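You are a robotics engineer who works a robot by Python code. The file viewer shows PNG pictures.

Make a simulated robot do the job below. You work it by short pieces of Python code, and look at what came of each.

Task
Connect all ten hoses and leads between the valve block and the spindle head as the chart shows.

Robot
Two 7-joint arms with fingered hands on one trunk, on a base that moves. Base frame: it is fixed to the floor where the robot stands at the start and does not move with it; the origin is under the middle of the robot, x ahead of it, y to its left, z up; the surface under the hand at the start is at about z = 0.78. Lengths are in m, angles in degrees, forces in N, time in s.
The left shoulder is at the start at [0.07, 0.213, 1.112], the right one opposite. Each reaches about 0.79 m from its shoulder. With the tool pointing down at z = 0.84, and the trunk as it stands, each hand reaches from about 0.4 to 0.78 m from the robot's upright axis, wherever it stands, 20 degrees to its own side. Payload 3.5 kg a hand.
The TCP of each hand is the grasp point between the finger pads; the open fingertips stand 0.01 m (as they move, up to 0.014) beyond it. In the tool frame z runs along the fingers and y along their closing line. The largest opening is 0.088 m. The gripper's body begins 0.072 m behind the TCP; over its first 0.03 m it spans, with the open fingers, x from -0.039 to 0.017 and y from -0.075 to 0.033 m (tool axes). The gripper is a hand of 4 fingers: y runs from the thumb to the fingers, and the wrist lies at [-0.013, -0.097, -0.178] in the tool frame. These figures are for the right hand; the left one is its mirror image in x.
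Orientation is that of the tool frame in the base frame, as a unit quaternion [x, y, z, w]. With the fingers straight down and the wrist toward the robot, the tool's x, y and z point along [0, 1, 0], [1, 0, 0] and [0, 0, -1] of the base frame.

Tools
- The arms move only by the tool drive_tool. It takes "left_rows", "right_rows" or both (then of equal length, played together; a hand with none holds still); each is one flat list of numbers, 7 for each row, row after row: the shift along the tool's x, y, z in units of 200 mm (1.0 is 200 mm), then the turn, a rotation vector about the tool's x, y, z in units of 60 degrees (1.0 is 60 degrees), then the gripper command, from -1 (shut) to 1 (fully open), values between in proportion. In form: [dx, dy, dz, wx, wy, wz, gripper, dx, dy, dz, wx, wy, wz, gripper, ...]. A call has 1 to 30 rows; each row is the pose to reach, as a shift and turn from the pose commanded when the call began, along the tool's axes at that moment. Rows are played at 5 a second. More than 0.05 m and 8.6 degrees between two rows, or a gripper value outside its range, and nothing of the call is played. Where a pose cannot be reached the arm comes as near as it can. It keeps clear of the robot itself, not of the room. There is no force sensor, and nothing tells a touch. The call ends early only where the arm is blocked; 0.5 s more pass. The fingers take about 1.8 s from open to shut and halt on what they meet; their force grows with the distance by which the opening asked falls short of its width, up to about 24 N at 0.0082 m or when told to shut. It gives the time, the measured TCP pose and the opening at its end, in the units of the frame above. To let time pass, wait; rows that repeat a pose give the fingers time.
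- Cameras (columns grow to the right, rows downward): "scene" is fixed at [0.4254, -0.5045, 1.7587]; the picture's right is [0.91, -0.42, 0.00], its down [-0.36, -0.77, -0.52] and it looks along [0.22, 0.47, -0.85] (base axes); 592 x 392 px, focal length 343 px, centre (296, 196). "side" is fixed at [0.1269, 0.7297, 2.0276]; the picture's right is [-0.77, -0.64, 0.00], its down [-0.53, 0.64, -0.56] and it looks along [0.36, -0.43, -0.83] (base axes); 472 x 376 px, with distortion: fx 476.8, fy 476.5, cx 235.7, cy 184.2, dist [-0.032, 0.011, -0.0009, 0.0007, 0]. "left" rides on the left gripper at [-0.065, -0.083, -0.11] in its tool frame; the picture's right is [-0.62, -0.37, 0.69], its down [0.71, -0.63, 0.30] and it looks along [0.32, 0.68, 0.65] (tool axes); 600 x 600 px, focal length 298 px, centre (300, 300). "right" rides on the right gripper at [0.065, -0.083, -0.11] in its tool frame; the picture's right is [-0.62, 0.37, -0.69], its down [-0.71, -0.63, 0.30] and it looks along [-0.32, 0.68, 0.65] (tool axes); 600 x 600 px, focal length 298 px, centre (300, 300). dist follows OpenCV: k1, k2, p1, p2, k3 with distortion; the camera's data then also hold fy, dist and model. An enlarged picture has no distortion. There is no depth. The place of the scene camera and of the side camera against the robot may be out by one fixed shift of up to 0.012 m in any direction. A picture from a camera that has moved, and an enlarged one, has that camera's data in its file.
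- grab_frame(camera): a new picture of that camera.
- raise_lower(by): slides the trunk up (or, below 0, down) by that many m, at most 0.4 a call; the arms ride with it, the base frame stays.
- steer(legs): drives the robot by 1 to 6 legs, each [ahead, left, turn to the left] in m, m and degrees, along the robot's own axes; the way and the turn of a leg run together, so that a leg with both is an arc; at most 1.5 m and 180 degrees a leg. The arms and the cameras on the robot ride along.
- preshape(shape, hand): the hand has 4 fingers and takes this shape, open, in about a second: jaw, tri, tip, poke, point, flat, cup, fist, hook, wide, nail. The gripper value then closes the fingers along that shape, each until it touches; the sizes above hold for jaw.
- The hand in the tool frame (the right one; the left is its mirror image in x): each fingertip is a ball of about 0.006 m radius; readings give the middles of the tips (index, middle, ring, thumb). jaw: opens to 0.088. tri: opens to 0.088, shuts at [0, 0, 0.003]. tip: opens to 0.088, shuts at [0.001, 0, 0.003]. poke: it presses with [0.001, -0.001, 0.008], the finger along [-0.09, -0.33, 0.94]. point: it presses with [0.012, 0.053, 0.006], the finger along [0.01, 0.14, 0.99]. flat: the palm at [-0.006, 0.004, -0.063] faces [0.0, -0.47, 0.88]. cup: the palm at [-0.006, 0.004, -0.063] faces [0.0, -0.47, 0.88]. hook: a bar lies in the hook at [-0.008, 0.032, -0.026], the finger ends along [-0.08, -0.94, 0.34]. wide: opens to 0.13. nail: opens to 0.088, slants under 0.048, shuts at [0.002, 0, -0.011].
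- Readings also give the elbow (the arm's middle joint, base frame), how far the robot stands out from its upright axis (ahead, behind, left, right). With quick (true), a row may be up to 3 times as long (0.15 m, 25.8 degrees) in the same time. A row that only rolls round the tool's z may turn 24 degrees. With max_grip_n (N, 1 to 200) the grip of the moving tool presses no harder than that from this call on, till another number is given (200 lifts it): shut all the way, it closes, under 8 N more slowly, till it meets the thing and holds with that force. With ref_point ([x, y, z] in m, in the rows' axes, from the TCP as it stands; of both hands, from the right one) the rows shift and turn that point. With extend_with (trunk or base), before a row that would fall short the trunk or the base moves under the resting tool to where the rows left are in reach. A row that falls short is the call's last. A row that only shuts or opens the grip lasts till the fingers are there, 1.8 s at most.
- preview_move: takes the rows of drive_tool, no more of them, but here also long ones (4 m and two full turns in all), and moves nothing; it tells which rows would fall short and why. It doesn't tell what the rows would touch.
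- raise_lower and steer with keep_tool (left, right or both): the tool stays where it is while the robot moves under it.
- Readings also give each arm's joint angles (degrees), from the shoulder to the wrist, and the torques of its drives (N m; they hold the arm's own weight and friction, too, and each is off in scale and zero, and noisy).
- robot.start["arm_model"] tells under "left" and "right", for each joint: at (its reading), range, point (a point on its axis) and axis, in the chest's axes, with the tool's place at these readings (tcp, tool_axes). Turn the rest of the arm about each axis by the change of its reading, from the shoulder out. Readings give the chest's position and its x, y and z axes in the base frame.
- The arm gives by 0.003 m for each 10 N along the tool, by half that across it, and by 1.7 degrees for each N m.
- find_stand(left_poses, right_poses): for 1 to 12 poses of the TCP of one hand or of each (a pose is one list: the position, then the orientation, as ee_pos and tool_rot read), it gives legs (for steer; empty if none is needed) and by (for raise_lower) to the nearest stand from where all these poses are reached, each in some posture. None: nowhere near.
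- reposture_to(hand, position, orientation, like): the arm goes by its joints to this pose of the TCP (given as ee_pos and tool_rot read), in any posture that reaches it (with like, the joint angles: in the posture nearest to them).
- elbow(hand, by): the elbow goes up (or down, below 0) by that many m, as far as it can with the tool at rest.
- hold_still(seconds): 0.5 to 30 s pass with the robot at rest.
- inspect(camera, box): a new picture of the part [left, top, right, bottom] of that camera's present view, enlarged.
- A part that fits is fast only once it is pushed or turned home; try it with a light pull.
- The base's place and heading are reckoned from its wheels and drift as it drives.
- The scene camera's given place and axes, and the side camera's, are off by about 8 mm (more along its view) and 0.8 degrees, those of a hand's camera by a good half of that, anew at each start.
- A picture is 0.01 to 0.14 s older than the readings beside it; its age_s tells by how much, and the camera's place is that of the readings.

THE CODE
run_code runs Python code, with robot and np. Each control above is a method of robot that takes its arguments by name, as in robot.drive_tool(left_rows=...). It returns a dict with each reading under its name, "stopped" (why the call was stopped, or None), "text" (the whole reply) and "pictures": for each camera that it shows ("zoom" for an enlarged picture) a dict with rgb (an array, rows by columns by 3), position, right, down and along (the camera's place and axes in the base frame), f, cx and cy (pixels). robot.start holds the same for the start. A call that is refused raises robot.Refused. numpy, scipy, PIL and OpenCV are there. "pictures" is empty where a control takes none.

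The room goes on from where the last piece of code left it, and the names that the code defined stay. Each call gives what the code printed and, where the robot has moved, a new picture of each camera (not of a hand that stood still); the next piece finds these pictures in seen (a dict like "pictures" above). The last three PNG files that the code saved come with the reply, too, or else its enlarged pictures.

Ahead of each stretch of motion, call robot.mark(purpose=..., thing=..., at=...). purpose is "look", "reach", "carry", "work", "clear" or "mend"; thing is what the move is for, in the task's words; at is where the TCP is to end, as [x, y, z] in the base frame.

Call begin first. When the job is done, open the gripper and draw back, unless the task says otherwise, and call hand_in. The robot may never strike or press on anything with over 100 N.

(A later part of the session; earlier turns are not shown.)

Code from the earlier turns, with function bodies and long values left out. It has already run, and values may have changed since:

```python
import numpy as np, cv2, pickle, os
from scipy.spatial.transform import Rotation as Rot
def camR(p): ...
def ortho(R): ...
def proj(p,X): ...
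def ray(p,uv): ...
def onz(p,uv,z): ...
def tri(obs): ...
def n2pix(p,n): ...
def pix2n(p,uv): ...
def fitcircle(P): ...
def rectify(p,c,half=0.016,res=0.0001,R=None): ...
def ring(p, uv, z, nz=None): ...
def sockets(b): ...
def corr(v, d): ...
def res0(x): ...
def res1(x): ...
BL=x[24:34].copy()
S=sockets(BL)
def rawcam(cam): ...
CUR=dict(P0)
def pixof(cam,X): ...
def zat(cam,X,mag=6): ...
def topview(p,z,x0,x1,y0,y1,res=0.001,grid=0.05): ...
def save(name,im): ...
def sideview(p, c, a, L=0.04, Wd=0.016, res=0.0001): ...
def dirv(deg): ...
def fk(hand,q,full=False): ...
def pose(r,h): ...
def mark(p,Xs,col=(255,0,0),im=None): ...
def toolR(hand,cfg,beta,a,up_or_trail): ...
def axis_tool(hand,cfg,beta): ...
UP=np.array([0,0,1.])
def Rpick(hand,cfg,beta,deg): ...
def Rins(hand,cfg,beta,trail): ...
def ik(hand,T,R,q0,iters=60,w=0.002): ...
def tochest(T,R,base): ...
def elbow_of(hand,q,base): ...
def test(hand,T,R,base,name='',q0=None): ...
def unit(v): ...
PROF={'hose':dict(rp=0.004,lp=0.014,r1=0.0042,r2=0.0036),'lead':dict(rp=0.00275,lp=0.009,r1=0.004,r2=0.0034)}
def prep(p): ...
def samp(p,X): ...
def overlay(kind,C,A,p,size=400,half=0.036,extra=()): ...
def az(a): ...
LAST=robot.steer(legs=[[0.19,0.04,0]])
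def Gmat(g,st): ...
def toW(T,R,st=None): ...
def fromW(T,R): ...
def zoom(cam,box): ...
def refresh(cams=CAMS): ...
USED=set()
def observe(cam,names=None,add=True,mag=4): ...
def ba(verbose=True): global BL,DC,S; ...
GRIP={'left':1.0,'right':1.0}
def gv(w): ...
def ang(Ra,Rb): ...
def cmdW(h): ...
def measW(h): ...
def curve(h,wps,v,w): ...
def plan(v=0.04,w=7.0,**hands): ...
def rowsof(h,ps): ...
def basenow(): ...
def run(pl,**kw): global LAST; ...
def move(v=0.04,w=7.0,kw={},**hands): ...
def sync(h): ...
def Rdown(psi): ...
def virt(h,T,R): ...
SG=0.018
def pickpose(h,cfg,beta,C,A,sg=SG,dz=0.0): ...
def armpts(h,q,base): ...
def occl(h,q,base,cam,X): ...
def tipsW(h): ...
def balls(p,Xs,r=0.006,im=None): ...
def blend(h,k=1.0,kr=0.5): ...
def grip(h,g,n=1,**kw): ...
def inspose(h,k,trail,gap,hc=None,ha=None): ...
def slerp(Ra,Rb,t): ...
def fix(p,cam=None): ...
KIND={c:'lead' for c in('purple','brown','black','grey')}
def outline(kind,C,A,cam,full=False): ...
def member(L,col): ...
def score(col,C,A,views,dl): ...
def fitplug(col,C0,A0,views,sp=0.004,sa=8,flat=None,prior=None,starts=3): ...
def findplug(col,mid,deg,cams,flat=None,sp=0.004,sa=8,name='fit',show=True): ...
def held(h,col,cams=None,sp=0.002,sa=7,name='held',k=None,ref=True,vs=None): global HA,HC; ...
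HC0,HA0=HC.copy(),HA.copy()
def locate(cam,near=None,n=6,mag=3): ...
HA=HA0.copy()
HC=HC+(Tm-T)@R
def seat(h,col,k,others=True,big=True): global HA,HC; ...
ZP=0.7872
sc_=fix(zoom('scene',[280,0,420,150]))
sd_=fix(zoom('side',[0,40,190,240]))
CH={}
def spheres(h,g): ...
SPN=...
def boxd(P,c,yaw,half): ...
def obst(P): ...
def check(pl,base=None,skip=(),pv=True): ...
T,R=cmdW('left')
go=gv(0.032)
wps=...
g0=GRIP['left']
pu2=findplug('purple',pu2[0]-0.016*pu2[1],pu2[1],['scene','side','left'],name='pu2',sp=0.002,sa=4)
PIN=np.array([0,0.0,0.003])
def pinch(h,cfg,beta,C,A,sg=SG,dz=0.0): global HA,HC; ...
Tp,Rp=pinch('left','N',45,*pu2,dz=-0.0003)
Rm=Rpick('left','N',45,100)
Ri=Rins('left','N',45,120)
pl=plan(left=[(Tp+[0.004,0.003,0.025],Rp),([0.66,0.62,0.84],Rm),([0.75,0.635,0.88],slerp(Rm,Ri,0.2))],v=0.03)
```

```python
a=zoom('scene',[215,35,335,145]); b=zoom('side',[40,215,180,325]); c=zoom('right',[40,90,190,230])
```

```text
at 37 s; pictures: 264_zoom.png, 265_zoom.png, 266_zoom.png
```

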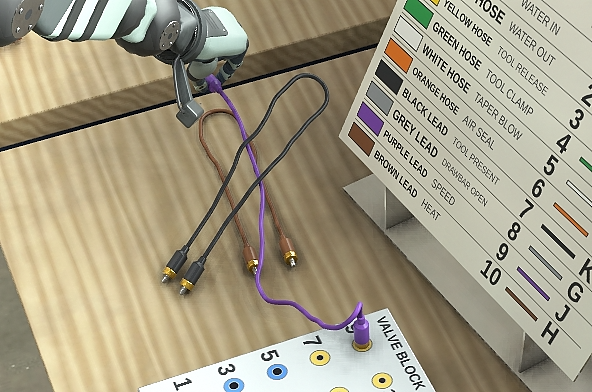

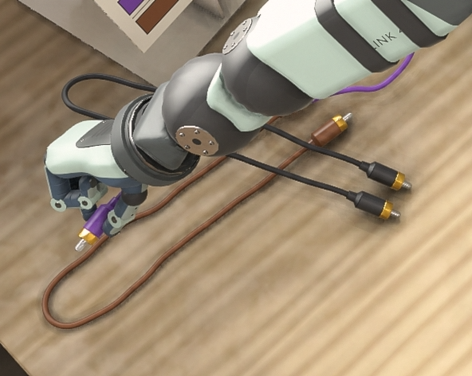

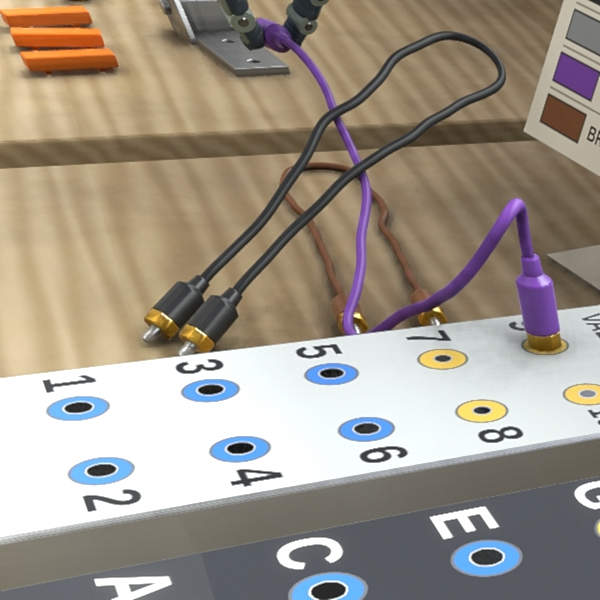

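```python
T,R=cmdW('left')
Tg=np.array([0.835,0.61,1.12]); print(np.linalg.norm(Tg+[0,-0.012,0.012]-(S['9']+[0,0,0.04])))
robot.mark(purpose='mend',thing='free the purple lead from the black lead',at=[float(x) for x in Tg])
pl=plan(left=[([0.785,0.645,0.99],slerp(Rm,Ri,0.3)),(Tg,slerp(Rm,Ri,0.4))],v=0.03); check(pl); run(pl)
refresh(); a=zoom('scene',[215,5,355,145]); c=zoom('right',[30,10,230,230])
```

```text
0.4471298115169799
left 10 rows; margin (9, 9) err 0.0021 end q [117.  31. -11.  11.  -0. -60. -18.] {}
left hand would fall short: row 10 (row 10: the arm is stretched; short by 0.009 m and 1.0 degrees; the last pose is in reach with the trunk moved by 0.05 m; with extend_with the robot looks for a place from which the rows are in reach)
left t=39.9 at [0.8341 0.613  1.1131] off [-0.9  3.  -6.9] 0.6 deg open 0.0084 q [119.  31. -13.  15.  -1. -58. -18.] chest z 1.1129
at 43 s; pictures: scene, left, side, 273_zoom.png, 274_zoom.png
```

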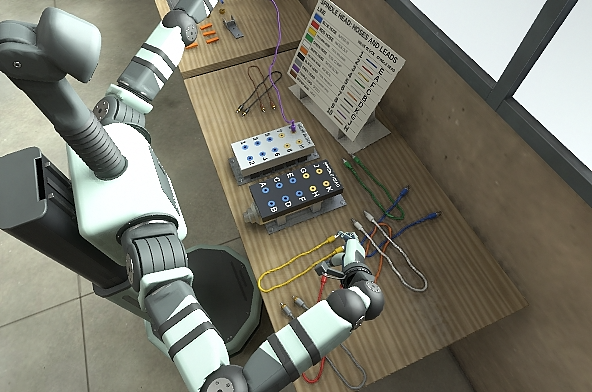

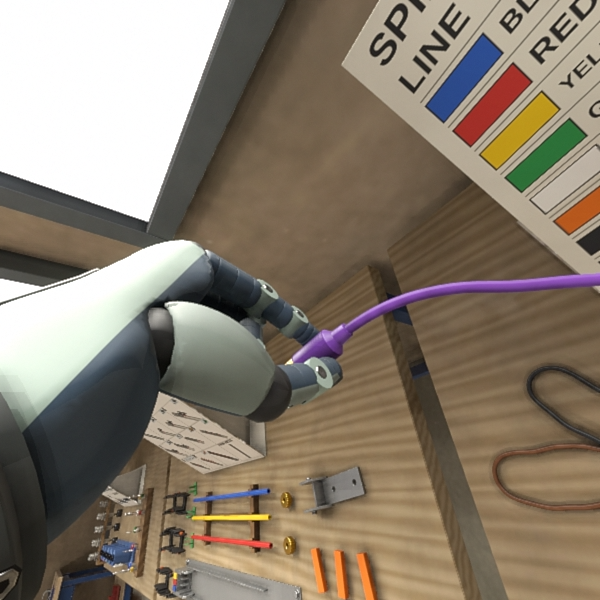

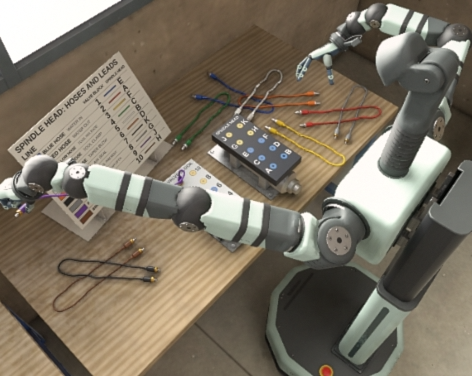

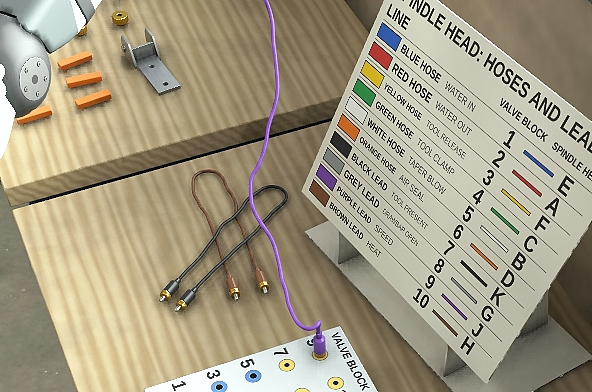

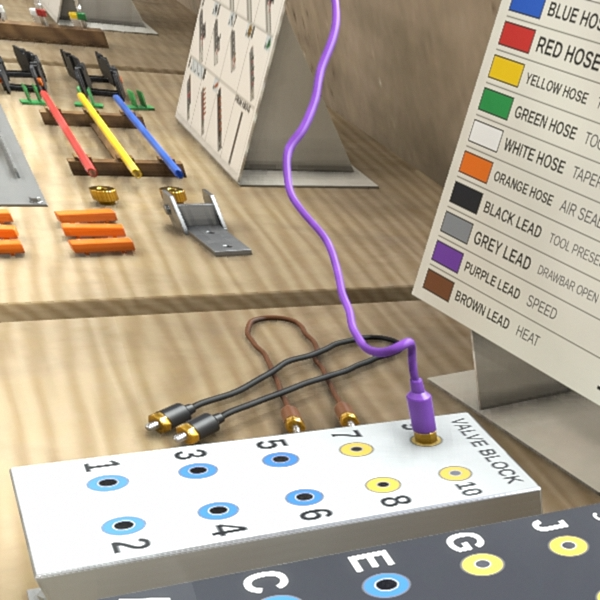

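```python
sync('left'); blend('left',1.0)
HA=axis_tool('left','N',78); HC=PIN+[0,-0.0015,0]+0.018*HA
C,A,vs=held('left','purple',sp=0.002,sa=12)
print(A,LAST['left_fingertips'])
p=zoom('left',[260,280,400,420])
```

```text
held [ 0.0152  0.0015 -0.003 ] [ 0.9587  0.1241 -0.2561] beta 105.0 pinch at s=-18.4 off [ 0.3 -1.6  0.3] [('side', 0.36), ('left', 0.39)]
[-0.1847  0.8882  0.4207] [[-0.001, 0.0081, 0.0029], [0.0071, -0.0024, -0.0501], [0.0207, -0.0037, -0.0564], [-0.0034, -0.0129, 0.0012]]
at 49 s; pictures: held.png
```

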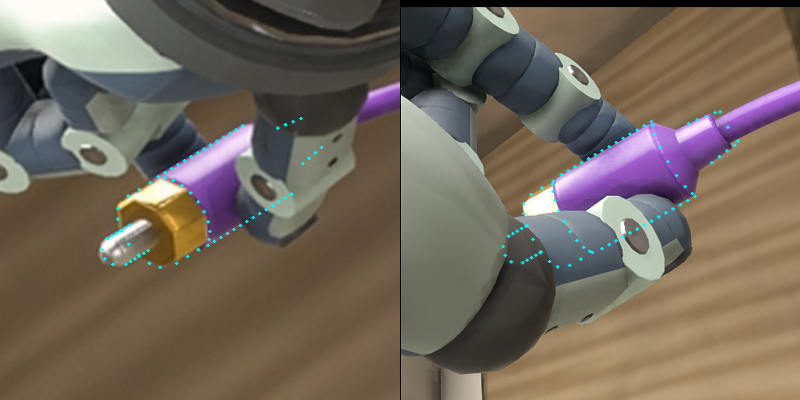

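```python
T,R=cmdW('left'); pc=T+R@PIN
R2=R@Rot.from_euler('y',66,degrees=True).as_matrix(); print(R2[:,2],R2@axis_tool('left','N',39),A)
pl=plan(left=[(pc+[-0.012,0.004,0]-R2@PIN,R2)],w=5); check(pl); run(pl)
HA=axis_tool('left','N',55); HC=PIN+[0,-0.0015,0]+0.018*HA
C,A,vs=held('left','purple',sp=0.002,sa=15); print(A,LAST['left_fingertips'])
```

```text
[-0.2801  0.9276 -0.2472] [-0.3049  0.8566  0.4162] [-0.1847  0.8882  0.4207]
left 15 rows; margin (9, 0) err 0.0007 end q [112.   1. -37.  49.  37. -17. -38.] {}
every row is in reach
left t=52.5 at [0.8225 0.6124 1.1131] off [-1.1 -2.4  1.5] 0.3 deg open 0.0105 q [111.  -4. -49.  55.  26. -20. -27.] chest z 1.1128
held [ 0.0163 -0.002   0.005 ] [0.9826 0.0061 0.1858] beta 79.3 pinch at s=-19.1 off [-0.2 -0.4  0.9] [('side', 0.32), ('left', 0.12)]
[-0.1825  0.3862  0.9042] [[-0.0022, 0.0078, 0.0029], [0.0071, -0.0024, -0.0501], [0.0207, -0.0037, -0.0564], [-0.003, -0.0128, 0.0018]]
at 56 s; pictures: scene, left, side, held.png
```

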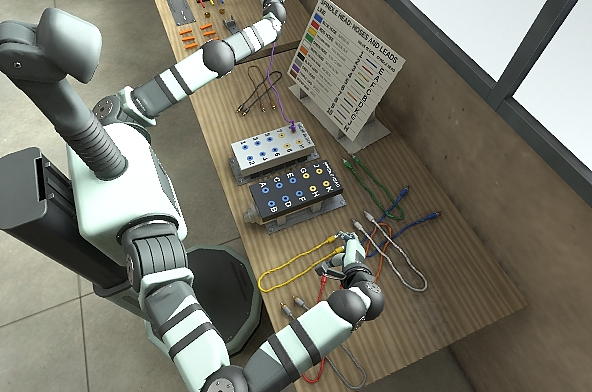

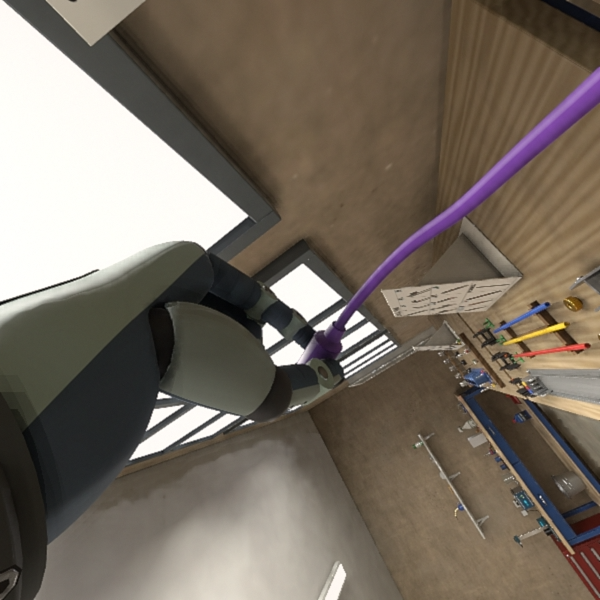

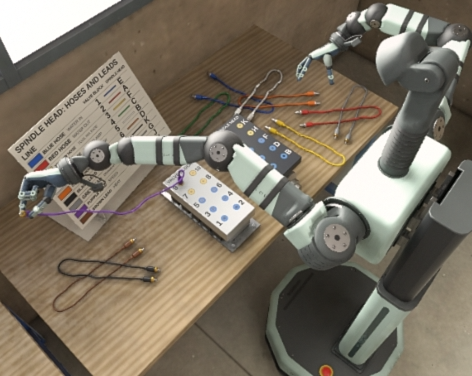

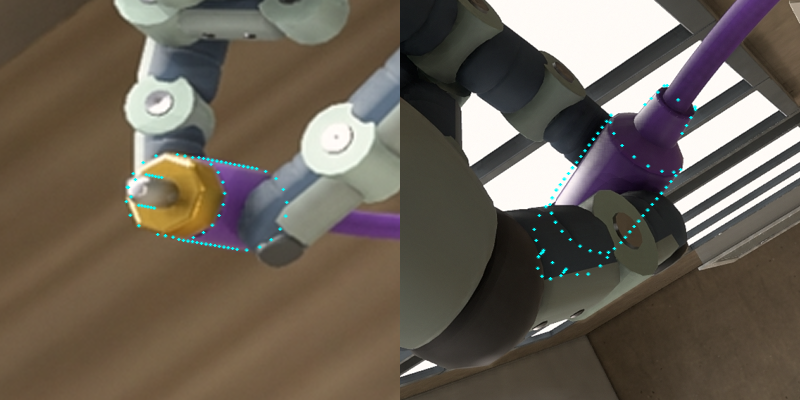

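```python
T,R=cmdW('left'); pc=T+R@PIN
R2=R@Rot.from_euler('y',36,degrees=True).as_matrix()
pl=plan(left=[(pc+[-0.012,0.012,0]-R2@PIN,R2)],w=5); check(pl); run(pl)
HA=axis_tool('left','N',50); HC=PIN+[0,-0.0015,0]+0.018*HA
C,A,vs=held('left','purple',sp=0.002,sa=12); print(A,LAST['left_fingertips'])
```

```text
left 9 rows; margin (19, 2) err 0.0000 end q [ 88.  -0. -61.  43.  49. -14. -37.] {}
every row is in reach
left t=62.4 at [0.8081 0.626  1.1099] off [-3.6 -1.1  0.2] 0.3 deg open 0.0074 q [ 87.  -3. -66.  48.  46. -15. -32.] chest z 1.1128
held [ 0.0078 -0.0017  0.0184] [0.4661 0.0628 0.8825] beta 27.8 pinch at s=-17.5 off [-0.1 -0.   0.1] [('side', 0.41), ('left', 0.16)]
[-0.1877  0.6206  0.7613] [[-0.0011, 0.0079, 0.0042], [0.0071, -0.0024, -0.0501], [0.0207, -0.0037, -0.0564], [0.0002, -0.0135, 0.0017]]
at 66 s; pictures: scene, left, side, held.png
```

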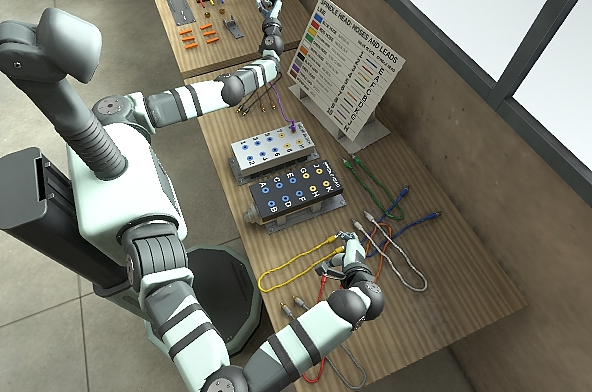

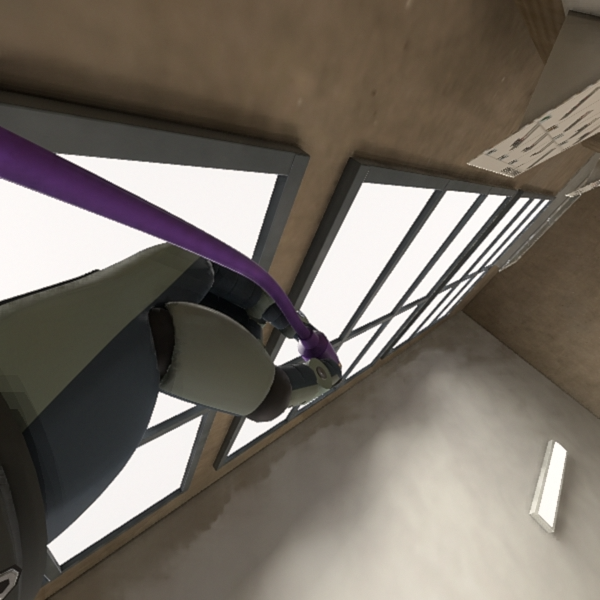

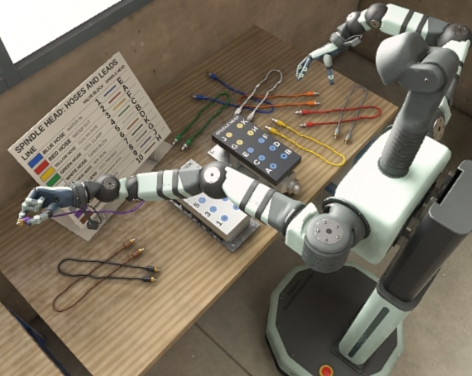

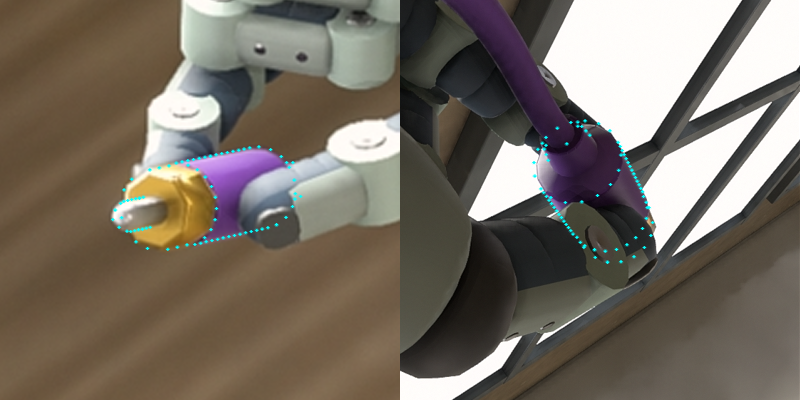

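```python
def Rpitch(h,cfg,tipaz,phi):
    """tool frame whose z is phi below the horizontal toward azimuth tipaz (phi>90: past the vertical)"""
    return toolR(h,cfg,phi,dirv(tipaz),UP)
HA=axis_tool('left','N',42); HC=PIN+[0,-0.002,0]+0.0175*HA
Ti,Ri=inspose('left','J',118,0.032)
robot.mark(purpose='carry',thing='second purple lead plug to spindle head J',at=[float(x) for x in inspose('left','J',118,0)[0]])
wps=[([0.825,0.50,1.08],Rpitch('left','N',106,5)),([0.845,0.32,1.04],Rpitch('left','N',108,45)),([0.85,0.12,1.0],Rpitch('left','N',112,90)),([0.825,0.025,0.975],Rpitch('left','N',116,118)),(Ti+[0.01,0,0.01],Ri),(Ti,Ri)]
pl=plan(left=wps,v=0.035); check(pl); run(pl)
def look(h,col,k,sp=0.002,sa=8,bl=0.7):
    refresh()
    if bl: blend(h,bl)
    for c in('left','right'): locate(c,S[k],n=8 if c!=h else 5)
    return held(h,col,k=k,sp=sp,sa=sa,ref=False)
C,A,vs=look('left','purple','J',sa=14)
```

```text
left 24 rows; margin (8, 3) err 0.0000 end q [120.  12.  57. 112.  49.  35.  48.] {}
every row is in reach
left t=72.9 at [0.7315 0.018  0.9453] off [-4.5 -2.  -1.5] 0.3 deg open 0.0079 q [128.   6.  48. 114.  42.  32.  54.] chest z 1.112
left G(-0.3,0.3) K(-0.9,0.9) H(-0.4,0.9)
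  view corr [ 0.05 -0.98 -1.59  0.09  0.05 -0.1 ]
right J(-1.1,1.1) G(-1.1,1.2) K(-1.1,1.2) H(-1.0,1.2) E(-1.0,1.2) F(-1.0,1.2) C(-1.0,1.2) D(-1.0,1.2)
  view corr [ 0.69  0.28 -0.22 -0.01  0.13 -0.  ]
held [ 0.0076 -0.0014  0.0188] [ 0.51   -0.0185  0.86  ] beta 30.7 pinch at s=-17.4 off [ 0.7 -1.  -0.4] [('scene', 0.3), ('side', 0.01), ('left', 0.24), ('right', 0.52)]
  tip - socket [ 0.6 -7.2 22.7] shoulder - socket [-0.1 -5.5 31.5] tilt [  4.3 -10.4]
at 73 s; pictures: scene, left, side, held.png
```

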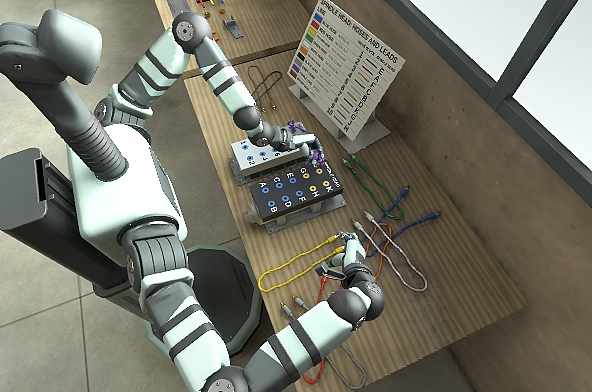

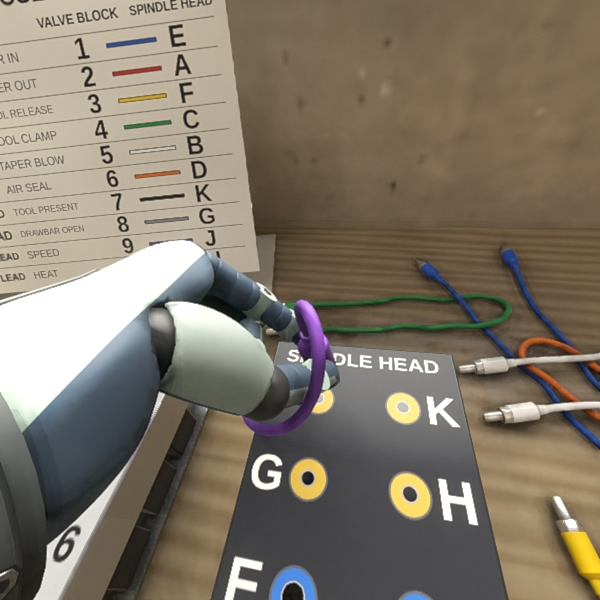

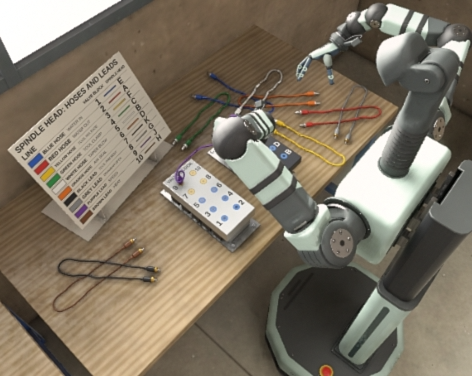

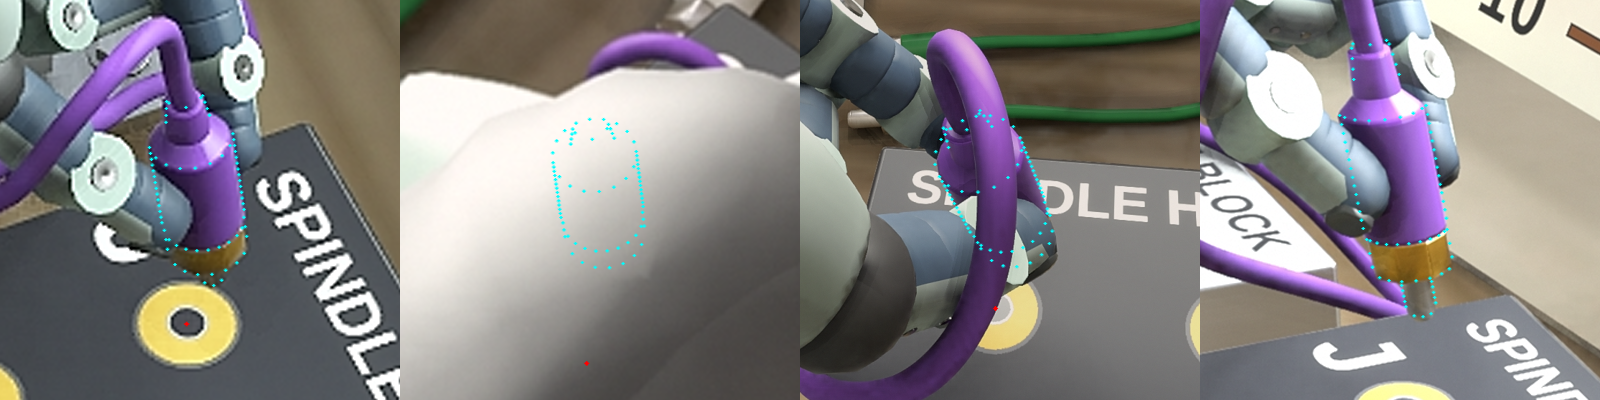

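```python
Ti,Ri=inspose('left','J',118,0.012)
pl=plan(left=[(Ti,Ri)],v=0.012,w=4); check(pl,pv=False); run(pl)
C,A,vs=look('left','purple','J',sp=0.001,sa=4,bl=0)
save('big',np.hstack([overlay('lead',C,A,vs[i][0],600,0.026,extra=[S['J']]) for i in(2,3)]))
```

```text
left 4 rows; margin (27, 2) err 0.0000 end q [124.   4.  52. 107.  50.  24.  47.] {'spindle': (23.4, 'itip', 3)}
left t=74.8 at [0.7356 0.0212 0.9278] off [0.9 0.7 0.7] 0.2 deg open 0.0077 q [128.   1.  48. 108.  45.  22.  50.] chest z 1.112
left G(-0.3,-0.4) K(-0.6,0.1) H(-0.2,-0.0)
  view corr [-0.36 -0.56 -0.85  0.07 -0.01  0.02]
right J(-1.1,0.9) G(-1.1,1.0) K(-1.1,1.0) H(-1.1,1.0) E(-1.0,1.0) F(-1.0,1.1) C(-1.0,1.1) D(-1.0,1.1)
  view corr [ 0.71  0.27 -0.21  0.01  0.11 -0.01]
held [0.007  0.0008 0.0181] [ 0.5067 -0.0041  0.8621] beta 30.4 pinch at s=-16.7 off [ 1.  -3.3 -0.6] [('scene', 0.32), ('side', 0.02), ('left', 0.24), ('right', 0.45)]
  tip - socket [2.2 0.8 3.9] shoulder - socket [ 2.1  0.8 12.9] tilt [0.8 0.2]
at 75 s; pictures: scene, left, side, held.png, big.png
```

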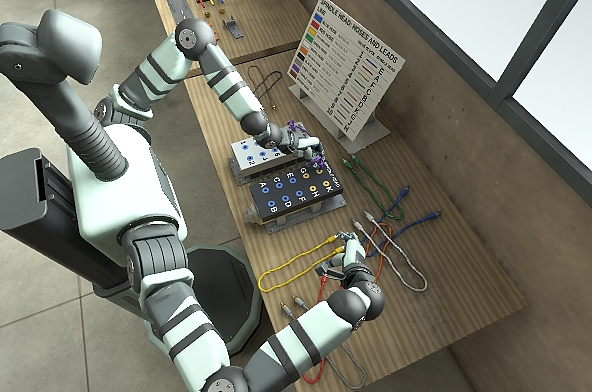

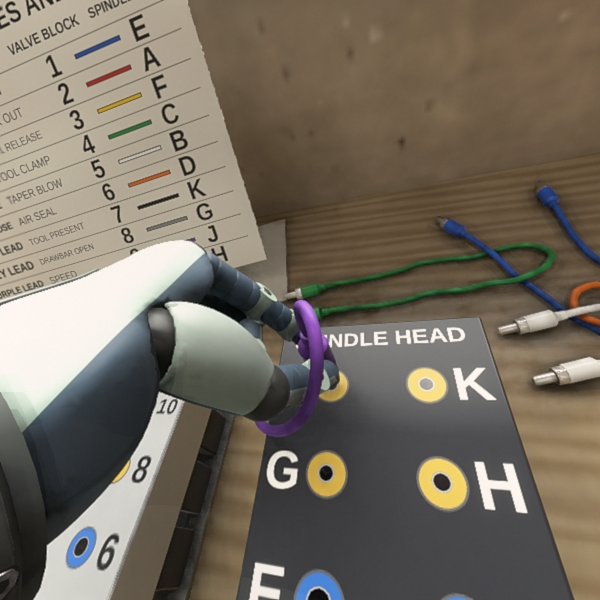

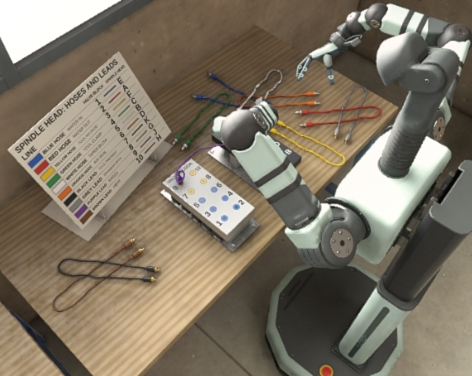

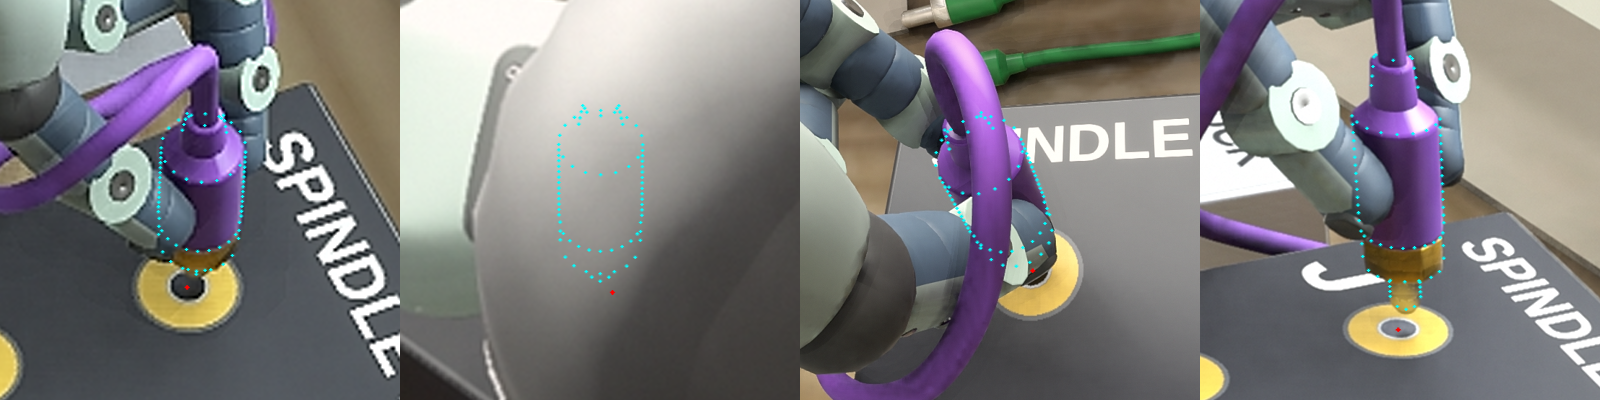

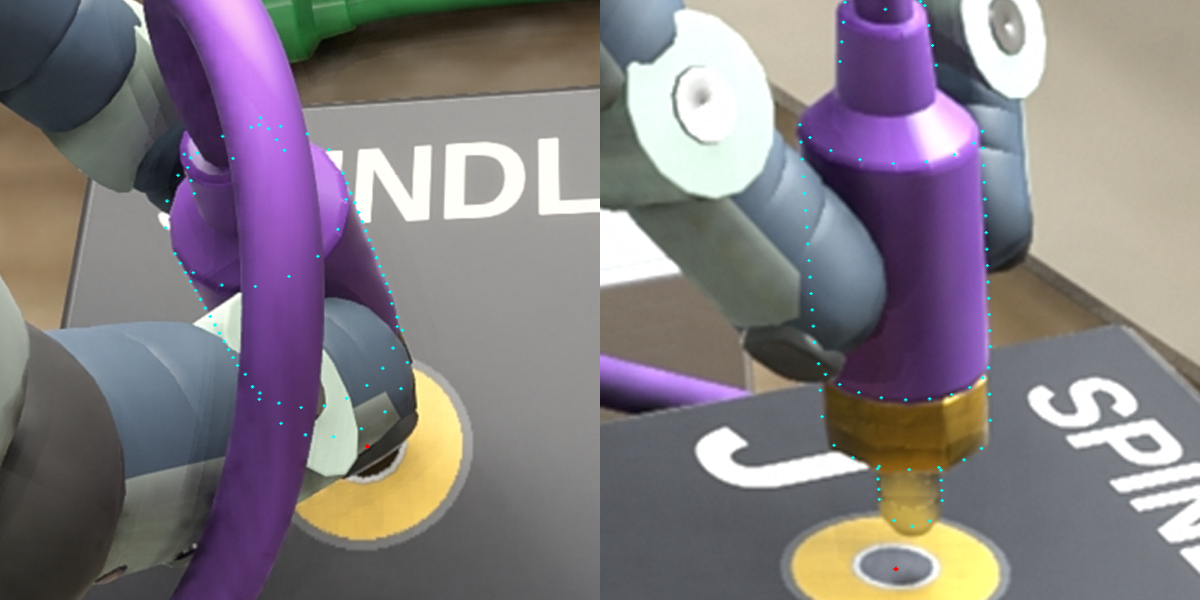

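```python
def enter(h,col,k,C,A,depth=0.004):
    global HC0,HA0,TE
    HC0,HA0=HC.copy(),HA.copy(); T,R=cmdW(h); tip=C+PROF[KIND[col]]['lp']*A; d=S[k]-tip
    robot.mark(purpose='work',thing='push %s %s plug into %s'%(col,KIND[col],k),at=[float(x) for x in T+S[k]-C])
    T1=T+[d[0],d[1],0]; up=-d[2]; TE=T1+[0,0,S[k][2]-C[2]]
    zs=[max(0,up-0.002)*0.6,max(0,up-0.0015),up+0.0005,up+depth*0.6,up+depth]
    tq=np.array(LAST[h+'_joint torques']); ok=run({h:[(T1-[0,0,z],R,-1) for z in zs]}); print('dtorque',np.array(LAST[h+'_joint torques'])-tq); return ok
def press(h,over=0.0115,comp=0.17,step=0.003):
    T,R=cmdW(h); z1=TE[2]-over; n=int(np.ceil((T[2]-z1)/step)); y=unit(np.r_[R[:2,1],0]); ps=[]
    for i in range(1,n+1):
        z=T[2]+(z1-T[2])*i/n; f=min(1,i/n*1.6); ps.append((np.r_[TE[:2],z]-y*comp*over*f,R,-1))
    tq=np.array(LAST[h+'_joint torques']); ok=run({h:ps}); print('dtorque',np.array(LAST[h+'_joint torques'])-tq); return ok
def tug(h,up=0.0015):
    T,R=cmdW(h); return run({h:[(T+(TE+[0,0,up]-T)*f,R,-1) for f in(0.4,0.8,1)]})
enter('left','purple','J',C,A)
C,A,vs=seat('left','purple','J')
```

```text
left t=76.3 at [0.7333 0.02   0.922 ] off [0.8 0.3 2.9] 0.3 deg open 0.007 q [127.   1.  48. 108.  46.  23.  50.] chest z 1.1118
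dtorque [-1.38  0.11 -0.34  1.47 -0.05 -0.6  -0.12]
left G(0.5,-0.1) K(0.3,0.2) H(0.5,0.2)
  view corr [-0.09 -0.07 -0.86 -0.04 -0.01 -0.  ]
right J(-1.0,1.0) G(-1.0,1.2) K(-1.0,1.2) H(-1.0,1.2) E(-0.9,1.2) F(-0.9,1.2) 10(-1.1,1.0) 8(-1.1,1.1) C(-1.0,1.3) D(-1.0,1.3)
  view corr [ 1.02  0.57 -0.05  0.04  0.07 -0.01]
held [0.0059 0.001  0.016 ] [0.5133 0.0233 0.8579] beta 30.9 pinch at s=-15.0 off [ 1.4 -2.8 -0.8] [('scene', 0.3), ('side', 0.02), ('left', 0.25), ('right', 0.44)]
  tip - socket [ 0.3  0.4 -1.7] shoulder - socket [-0.1  0.2  7.3] tilt [2.  1.3]
at 76 s; pictures: scene, left, side, held.png
```

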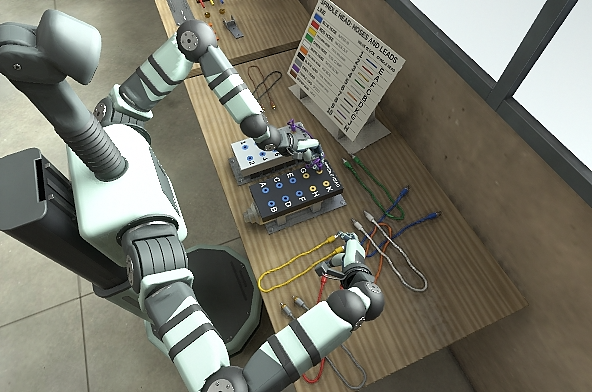

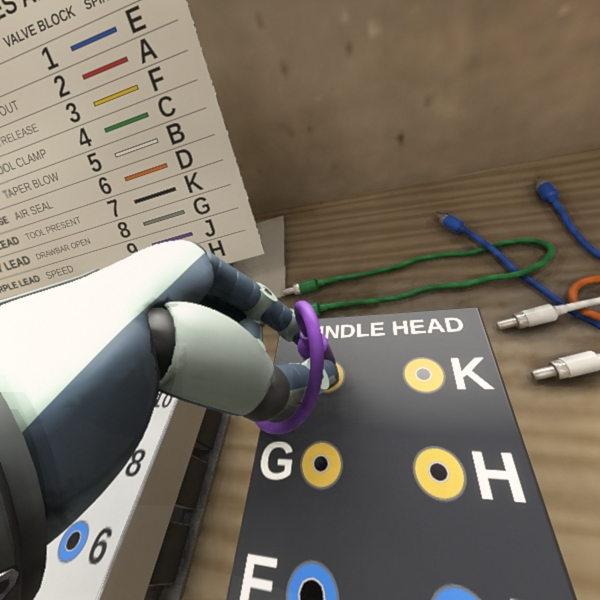

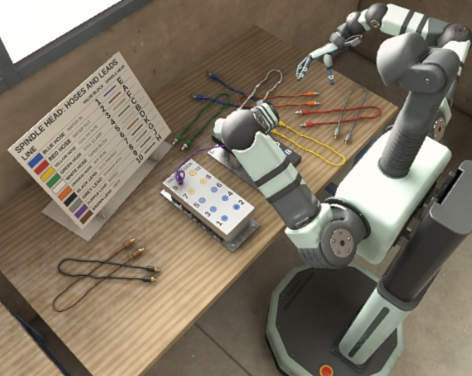

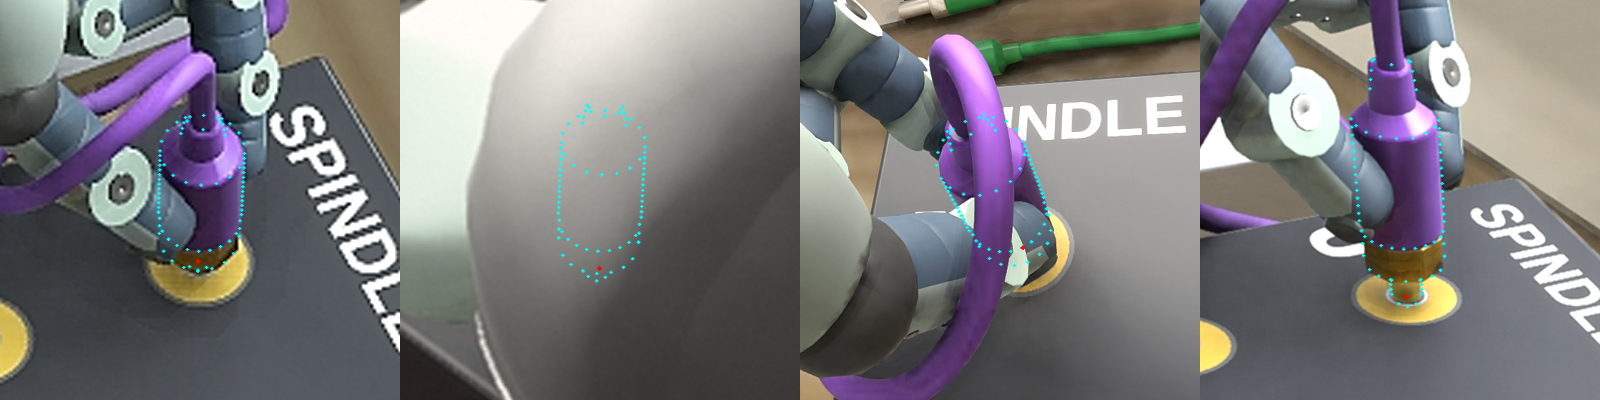

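```python
press('left',comp=0.08)
C,A,vs=seat('left','purple','J')
```

```text
left t=77.9 at [0.7334 0.0196 0.9143] off [ 1.7  0.3 11.7] 1.2 deg open 0.0054 q [126.   0.  47. 108.  45.  25.  51.] chest z 1.1124
STOPPED/OFF: None time_s: 77.9
left_ee_pos: [0.7341, 0.0211, 0.9143]
left_tool_rot: [0.511, 0.815, -0.133, 0.239]
left_opening: 0.0054
left_shape: tip
left_fingertips: [[-0.0012, 0.0084, 0.0042], [0.0071, -0.0024, -0.0501], [0.0206, -0.0028, -0.056], [-0.0015, -0.0121, 0.0023]]
left_joint angles: [125.9, 0.1, 46.8, 107.6, 44.9, 25.2, 50.7]
left_joint torques: [4.73, 1.09, 0.66, 2.71, -0.41, -2.08, -0.42]
left_elbow
dtorque [-6.97 -2.14 -1.86  3.03 -0.39 -2.07 -0.3 ]
left G(1.9,-0.8) K(1.7,-0.5) H(2.0,-0.5)
  view corr [-0.77  0.87 -1.73 -0.11 -0.05  0.05]
right G(-0.3,0.3) K(-0.3,0.3) H(-0.2,0.3) E(-0.3,0.2) F(-0.2,0.2) 10(-0.6,0.2) 8(-0.6,0.1) C(-0.3,0.2) D(-0.2,0.2)
  view corr [-0.06  0.22 -0.09  0.01  0.06  0.05]
held [0.0008 0.0023 0.0078] [ 0.5091 -0.0057  0.8607] beta 30.6 pinch at s=-5.0 off [ 0.4 -4.2 -0.2] [('scene', 0.3), ('side', 0.02), ('left', 0.23), ('right', 0.39)]
  tip - socket [ 0.3  0.2 -8.5] shoulder - socket [0.2 0.1 0.5] tilt [0.7 0.3]
at 78 s; pictures: scene, left, side, held.png
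```

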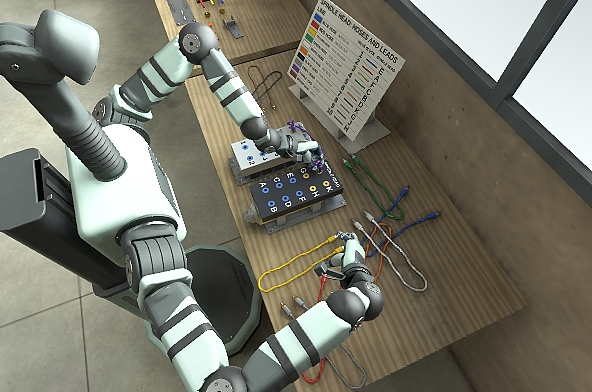

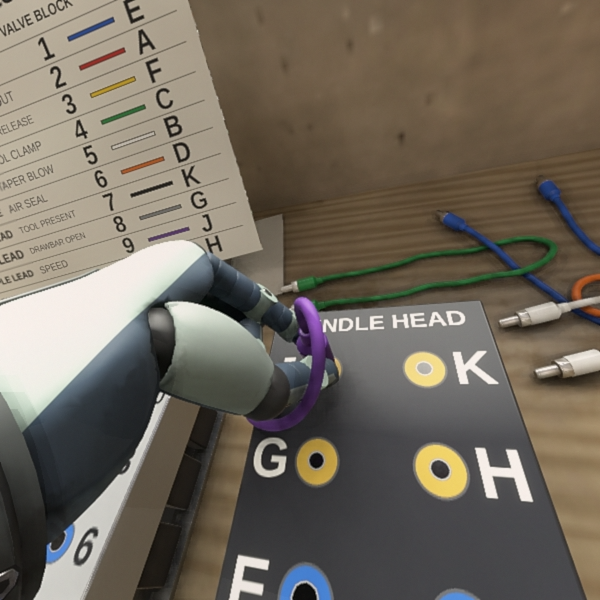

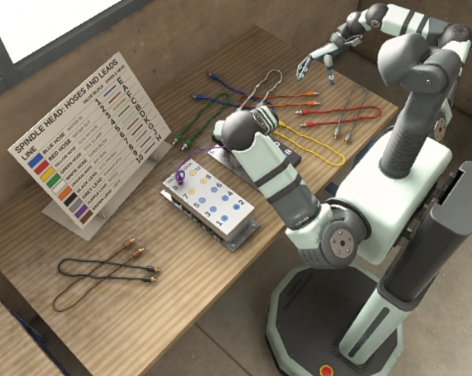

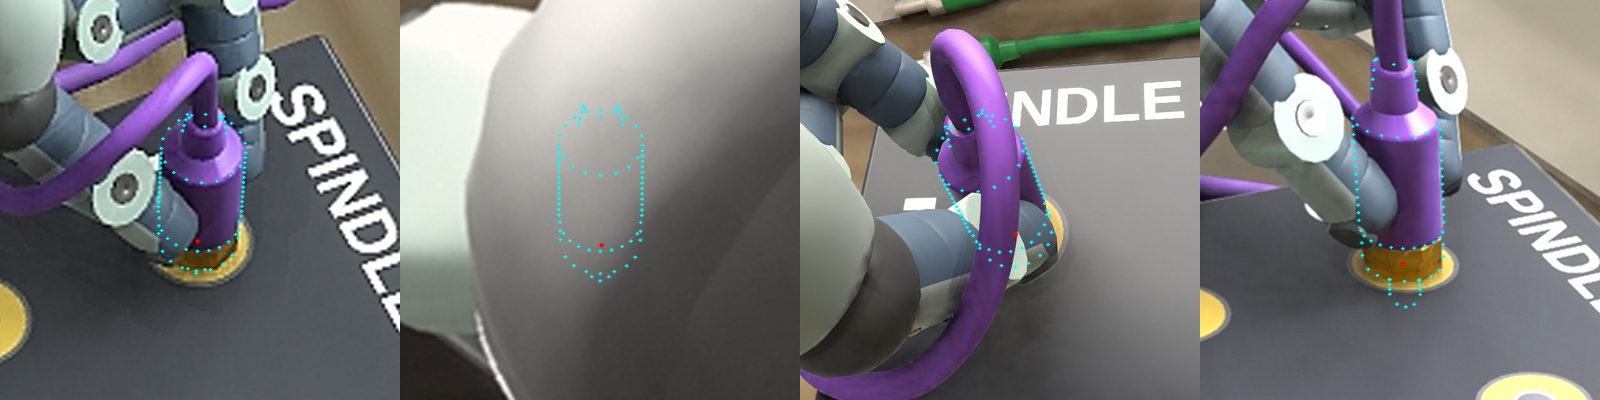

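```python
tug('left')
C,A,vs=seat('left','purple','J')
def tv(name,x0,x1,y0,y1,cams=('scene','side'),z=None,res=0.0008):
    ims=[]
    for c in cams:
        uv=np.array([pixof(c,[x,y,ZP])[0] for x in(x0,x1) for y in(y0,y1)]); H,W=CUR[c]['rgb'].shape[:2]
        lo=np.maximum(uv.min(0),0); hi=np.minimum(uv.max(0),[W,H])
        ims.append(topview(fix(zoom(c,[lo[0],lo[1],hi[0],hi[1]])),z or ZP,x0,x1,y0,y1,res))
    save(name,np.hstack(ims))
tv('tv',0.5,0.9,0.25,0.72)
```

```text
left t=78.9 at [0.7315 0.0198 0.9165] off [-1.   0.1  0.9] 0.2 deg open 0.0034 q [127.   0.  47. 108.  45.  24.  51.] chest z 1.111
left G(-0.3,-0.3) K(-0.7,0.1) H(-0.3,0.0)
  view corr [-0.29 -0.54 -0.69  0.07 -0.03 -0.05]
right G(-0.6,-1.0) K(-0.7,-0.7) H(-0.6,-0.6) E(-0.4,-0.8) F(-0.5,-0.6) 10(-0.8,-2.1) 8(-0.6,-2.0) C(-0.3,-0.7) D(-0.4,-0.4)
  view corr [ 0.52  0.31  0.03  0.13 -0.03 -0.03]
held [0.0076 0.0013 0.0189] [ 0.514  -0.0104  0.8577] beta 30.9 pinch at s=-18.1 off [ 1.1 -2.6 -0.7] [('scene', 0.31), ('side', 0.02), ('left', 0.24), ('right', 0.39)]
  tip - socket [ 0.3  0.4 -8.5] shoulder - socket [0.2 0.3 0.5] tilt [0.3 0.4]
at 79 s; pictures: scene, side, held.png, tv.png
```

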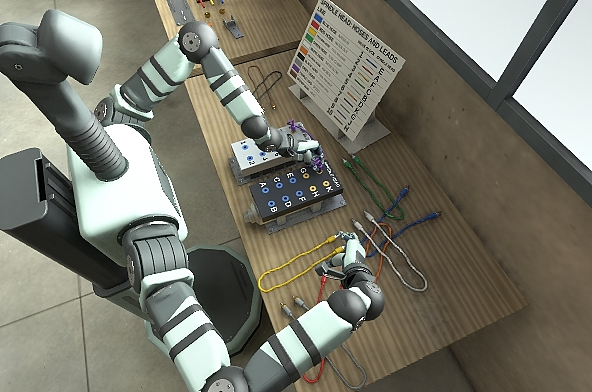

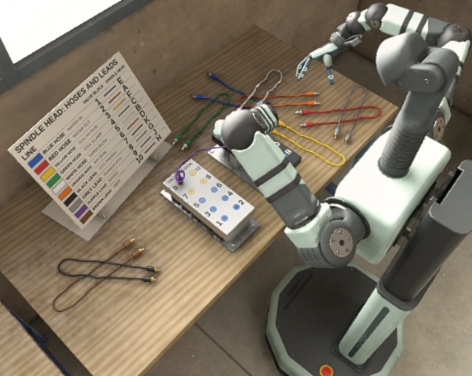

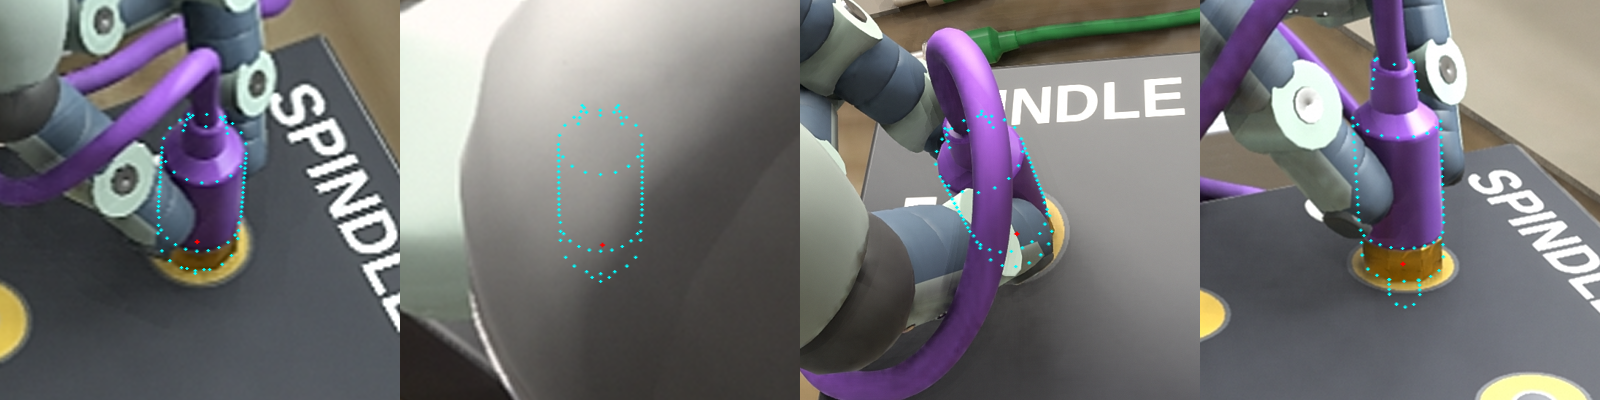

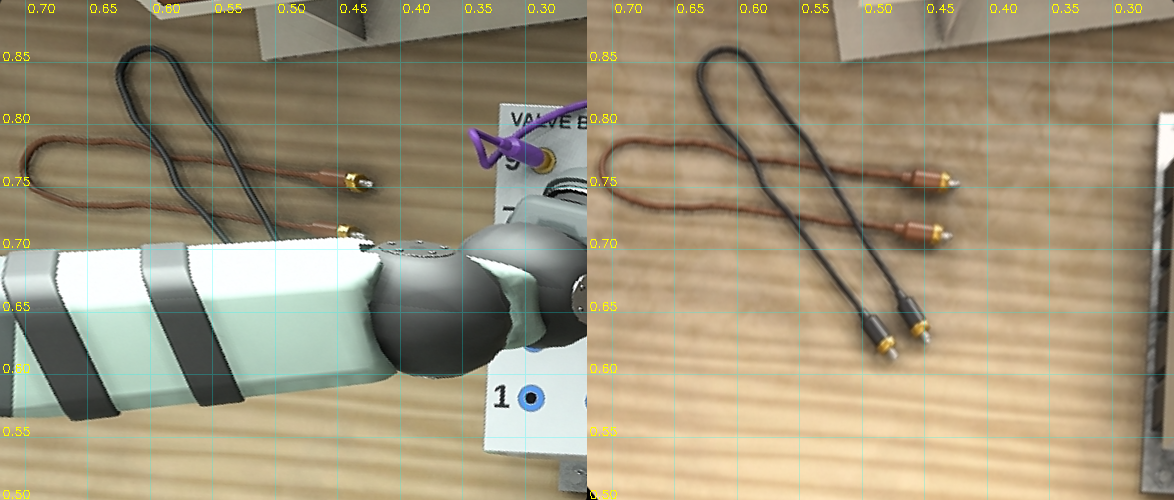

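```python
USED.add('J')
bk1=findplug('black',[0.649,0.463],-150,['side'],flat=0.7868,name='bk1',sp=0.003)
bk2=findplug('black',[0.634,0.488],-145,['side'],flat=0.7868,name='bk2',sp=0.003)
def planopen(h,g,wps,**kw):
    g0=GRIP[h];GRIP[h]=g; pl=plan(**{h:wps},**kw); GRIP[h]=g0; return pl
Tp,Rp=pickpose('left','P',52,*bk1)
T,R=cmdW('left'); go=gv(0.028)
wps=[(T-0.035*R[:,2]+[0,0,0.003],R,go,0.02),(T-0.08*R[:,2]+[-0.02,0.02,0.02],R),([0.64,0.30,1.0],slerp(R,Rp,0.6)),(Tp+[0,-0.01,0.10],Rp,gv(0.025)),(Tp+[0,0,0.035],Rp)]
pl=planopen('left',go,wps); check(pl)
test('left',Tp,Rp,basenow())
for tr in(160,180,200): 
    for k in '7','K','10','H': test('left',S[k]+[0,0,.02],Rins('left','P',52,tr),basenow(),k+' %d'%tr)
```

```text
bk1 shoulder [0.6338 0.4514 0.7868] dir -149.1 slope 0.0 [('side', 0.43)]
bk2 shoulder [0.6206 0.4784 0.7868] dir -144.1 slope 0.0 [('side', 0.45)]
left 19 rows; margin (13, 6) err 0.0000 end q [  82.   45.   39.   23.    3. -101.  -86.] {'spindle': (16.2, 'ttip', 0), 'pJ': (4.4, 'ttip', 0)}
left hand would fall short: row 18, 19 (row 18: the arm would meet the robot's body; short by 0.011 m and 0.0 degrees; the last pose is in reach with the trunk moved by -0.05 m; with extend_with the robot looks for a place from which the rows are in reach)
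               [  74.   43.   44.   17.   -1. -101.  -84.] err 0.006 margin 14 [0.47 0.44 1.03]
7 160          [ 127.   33.   -8.  108.  -50.  -13. -147.] err 0.000 margin 25 [0.47 0.41 1.24]
K 160          [ 121.    7.   29.  102.  -23.   10. -124.] err 0.000 margin 30 [0.52 0.27 1.24]
10 160         [ 121.   26.    1.  101.  -47.   -9. -139.] err 0.000 margin 33 [0.5  0.38 1.23]
H 160          [ 124.    9.   30.  113.  -22.   17. -127.] err 0.000 margin 31 [0.52 0.28 1.25]
7 180          [ 129.   30.   -7.  121.  -46.   13. -143.] err 0.000 margin 23 [0.47 0.4  1.25]
K 180          [ 120.    6.   42.  108.    2.   31. -108.] err 0.000 margin 29 [0.52 0.26 1.24]
10 180         [ 125.   21.    1.  113.  -41.   18. -131.] err 0.000 margin 31 [0.5  0.35 1.25]
H 180          [ 122.    7.   45.  118.    6.   39. -106.] err 0.000 margin 26 [0.52 0.27 1.25]
7 200          [ 129.   23.   -3.  129.  -40.   41. -129.] err 0.000 margin 15 [0.49 0.37 1.26]
K 200          [113.   1.  60. 104.  42.  44. -80.] err 0.000 margin 24 [0.53 0.23 1.21]
10 200         [ 127.   14.    9.  120.  -23.   42. -110.] err 0.000 margin 24 [0.5  0.32 1.26]
H 200          [114.  -2.  63. 112.  54.  48. -67.] err 0.000 margin 21 [0.53 0.21 1.22]
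at 79 s; pictures: scene, side, bk1.png, bk2.png
```

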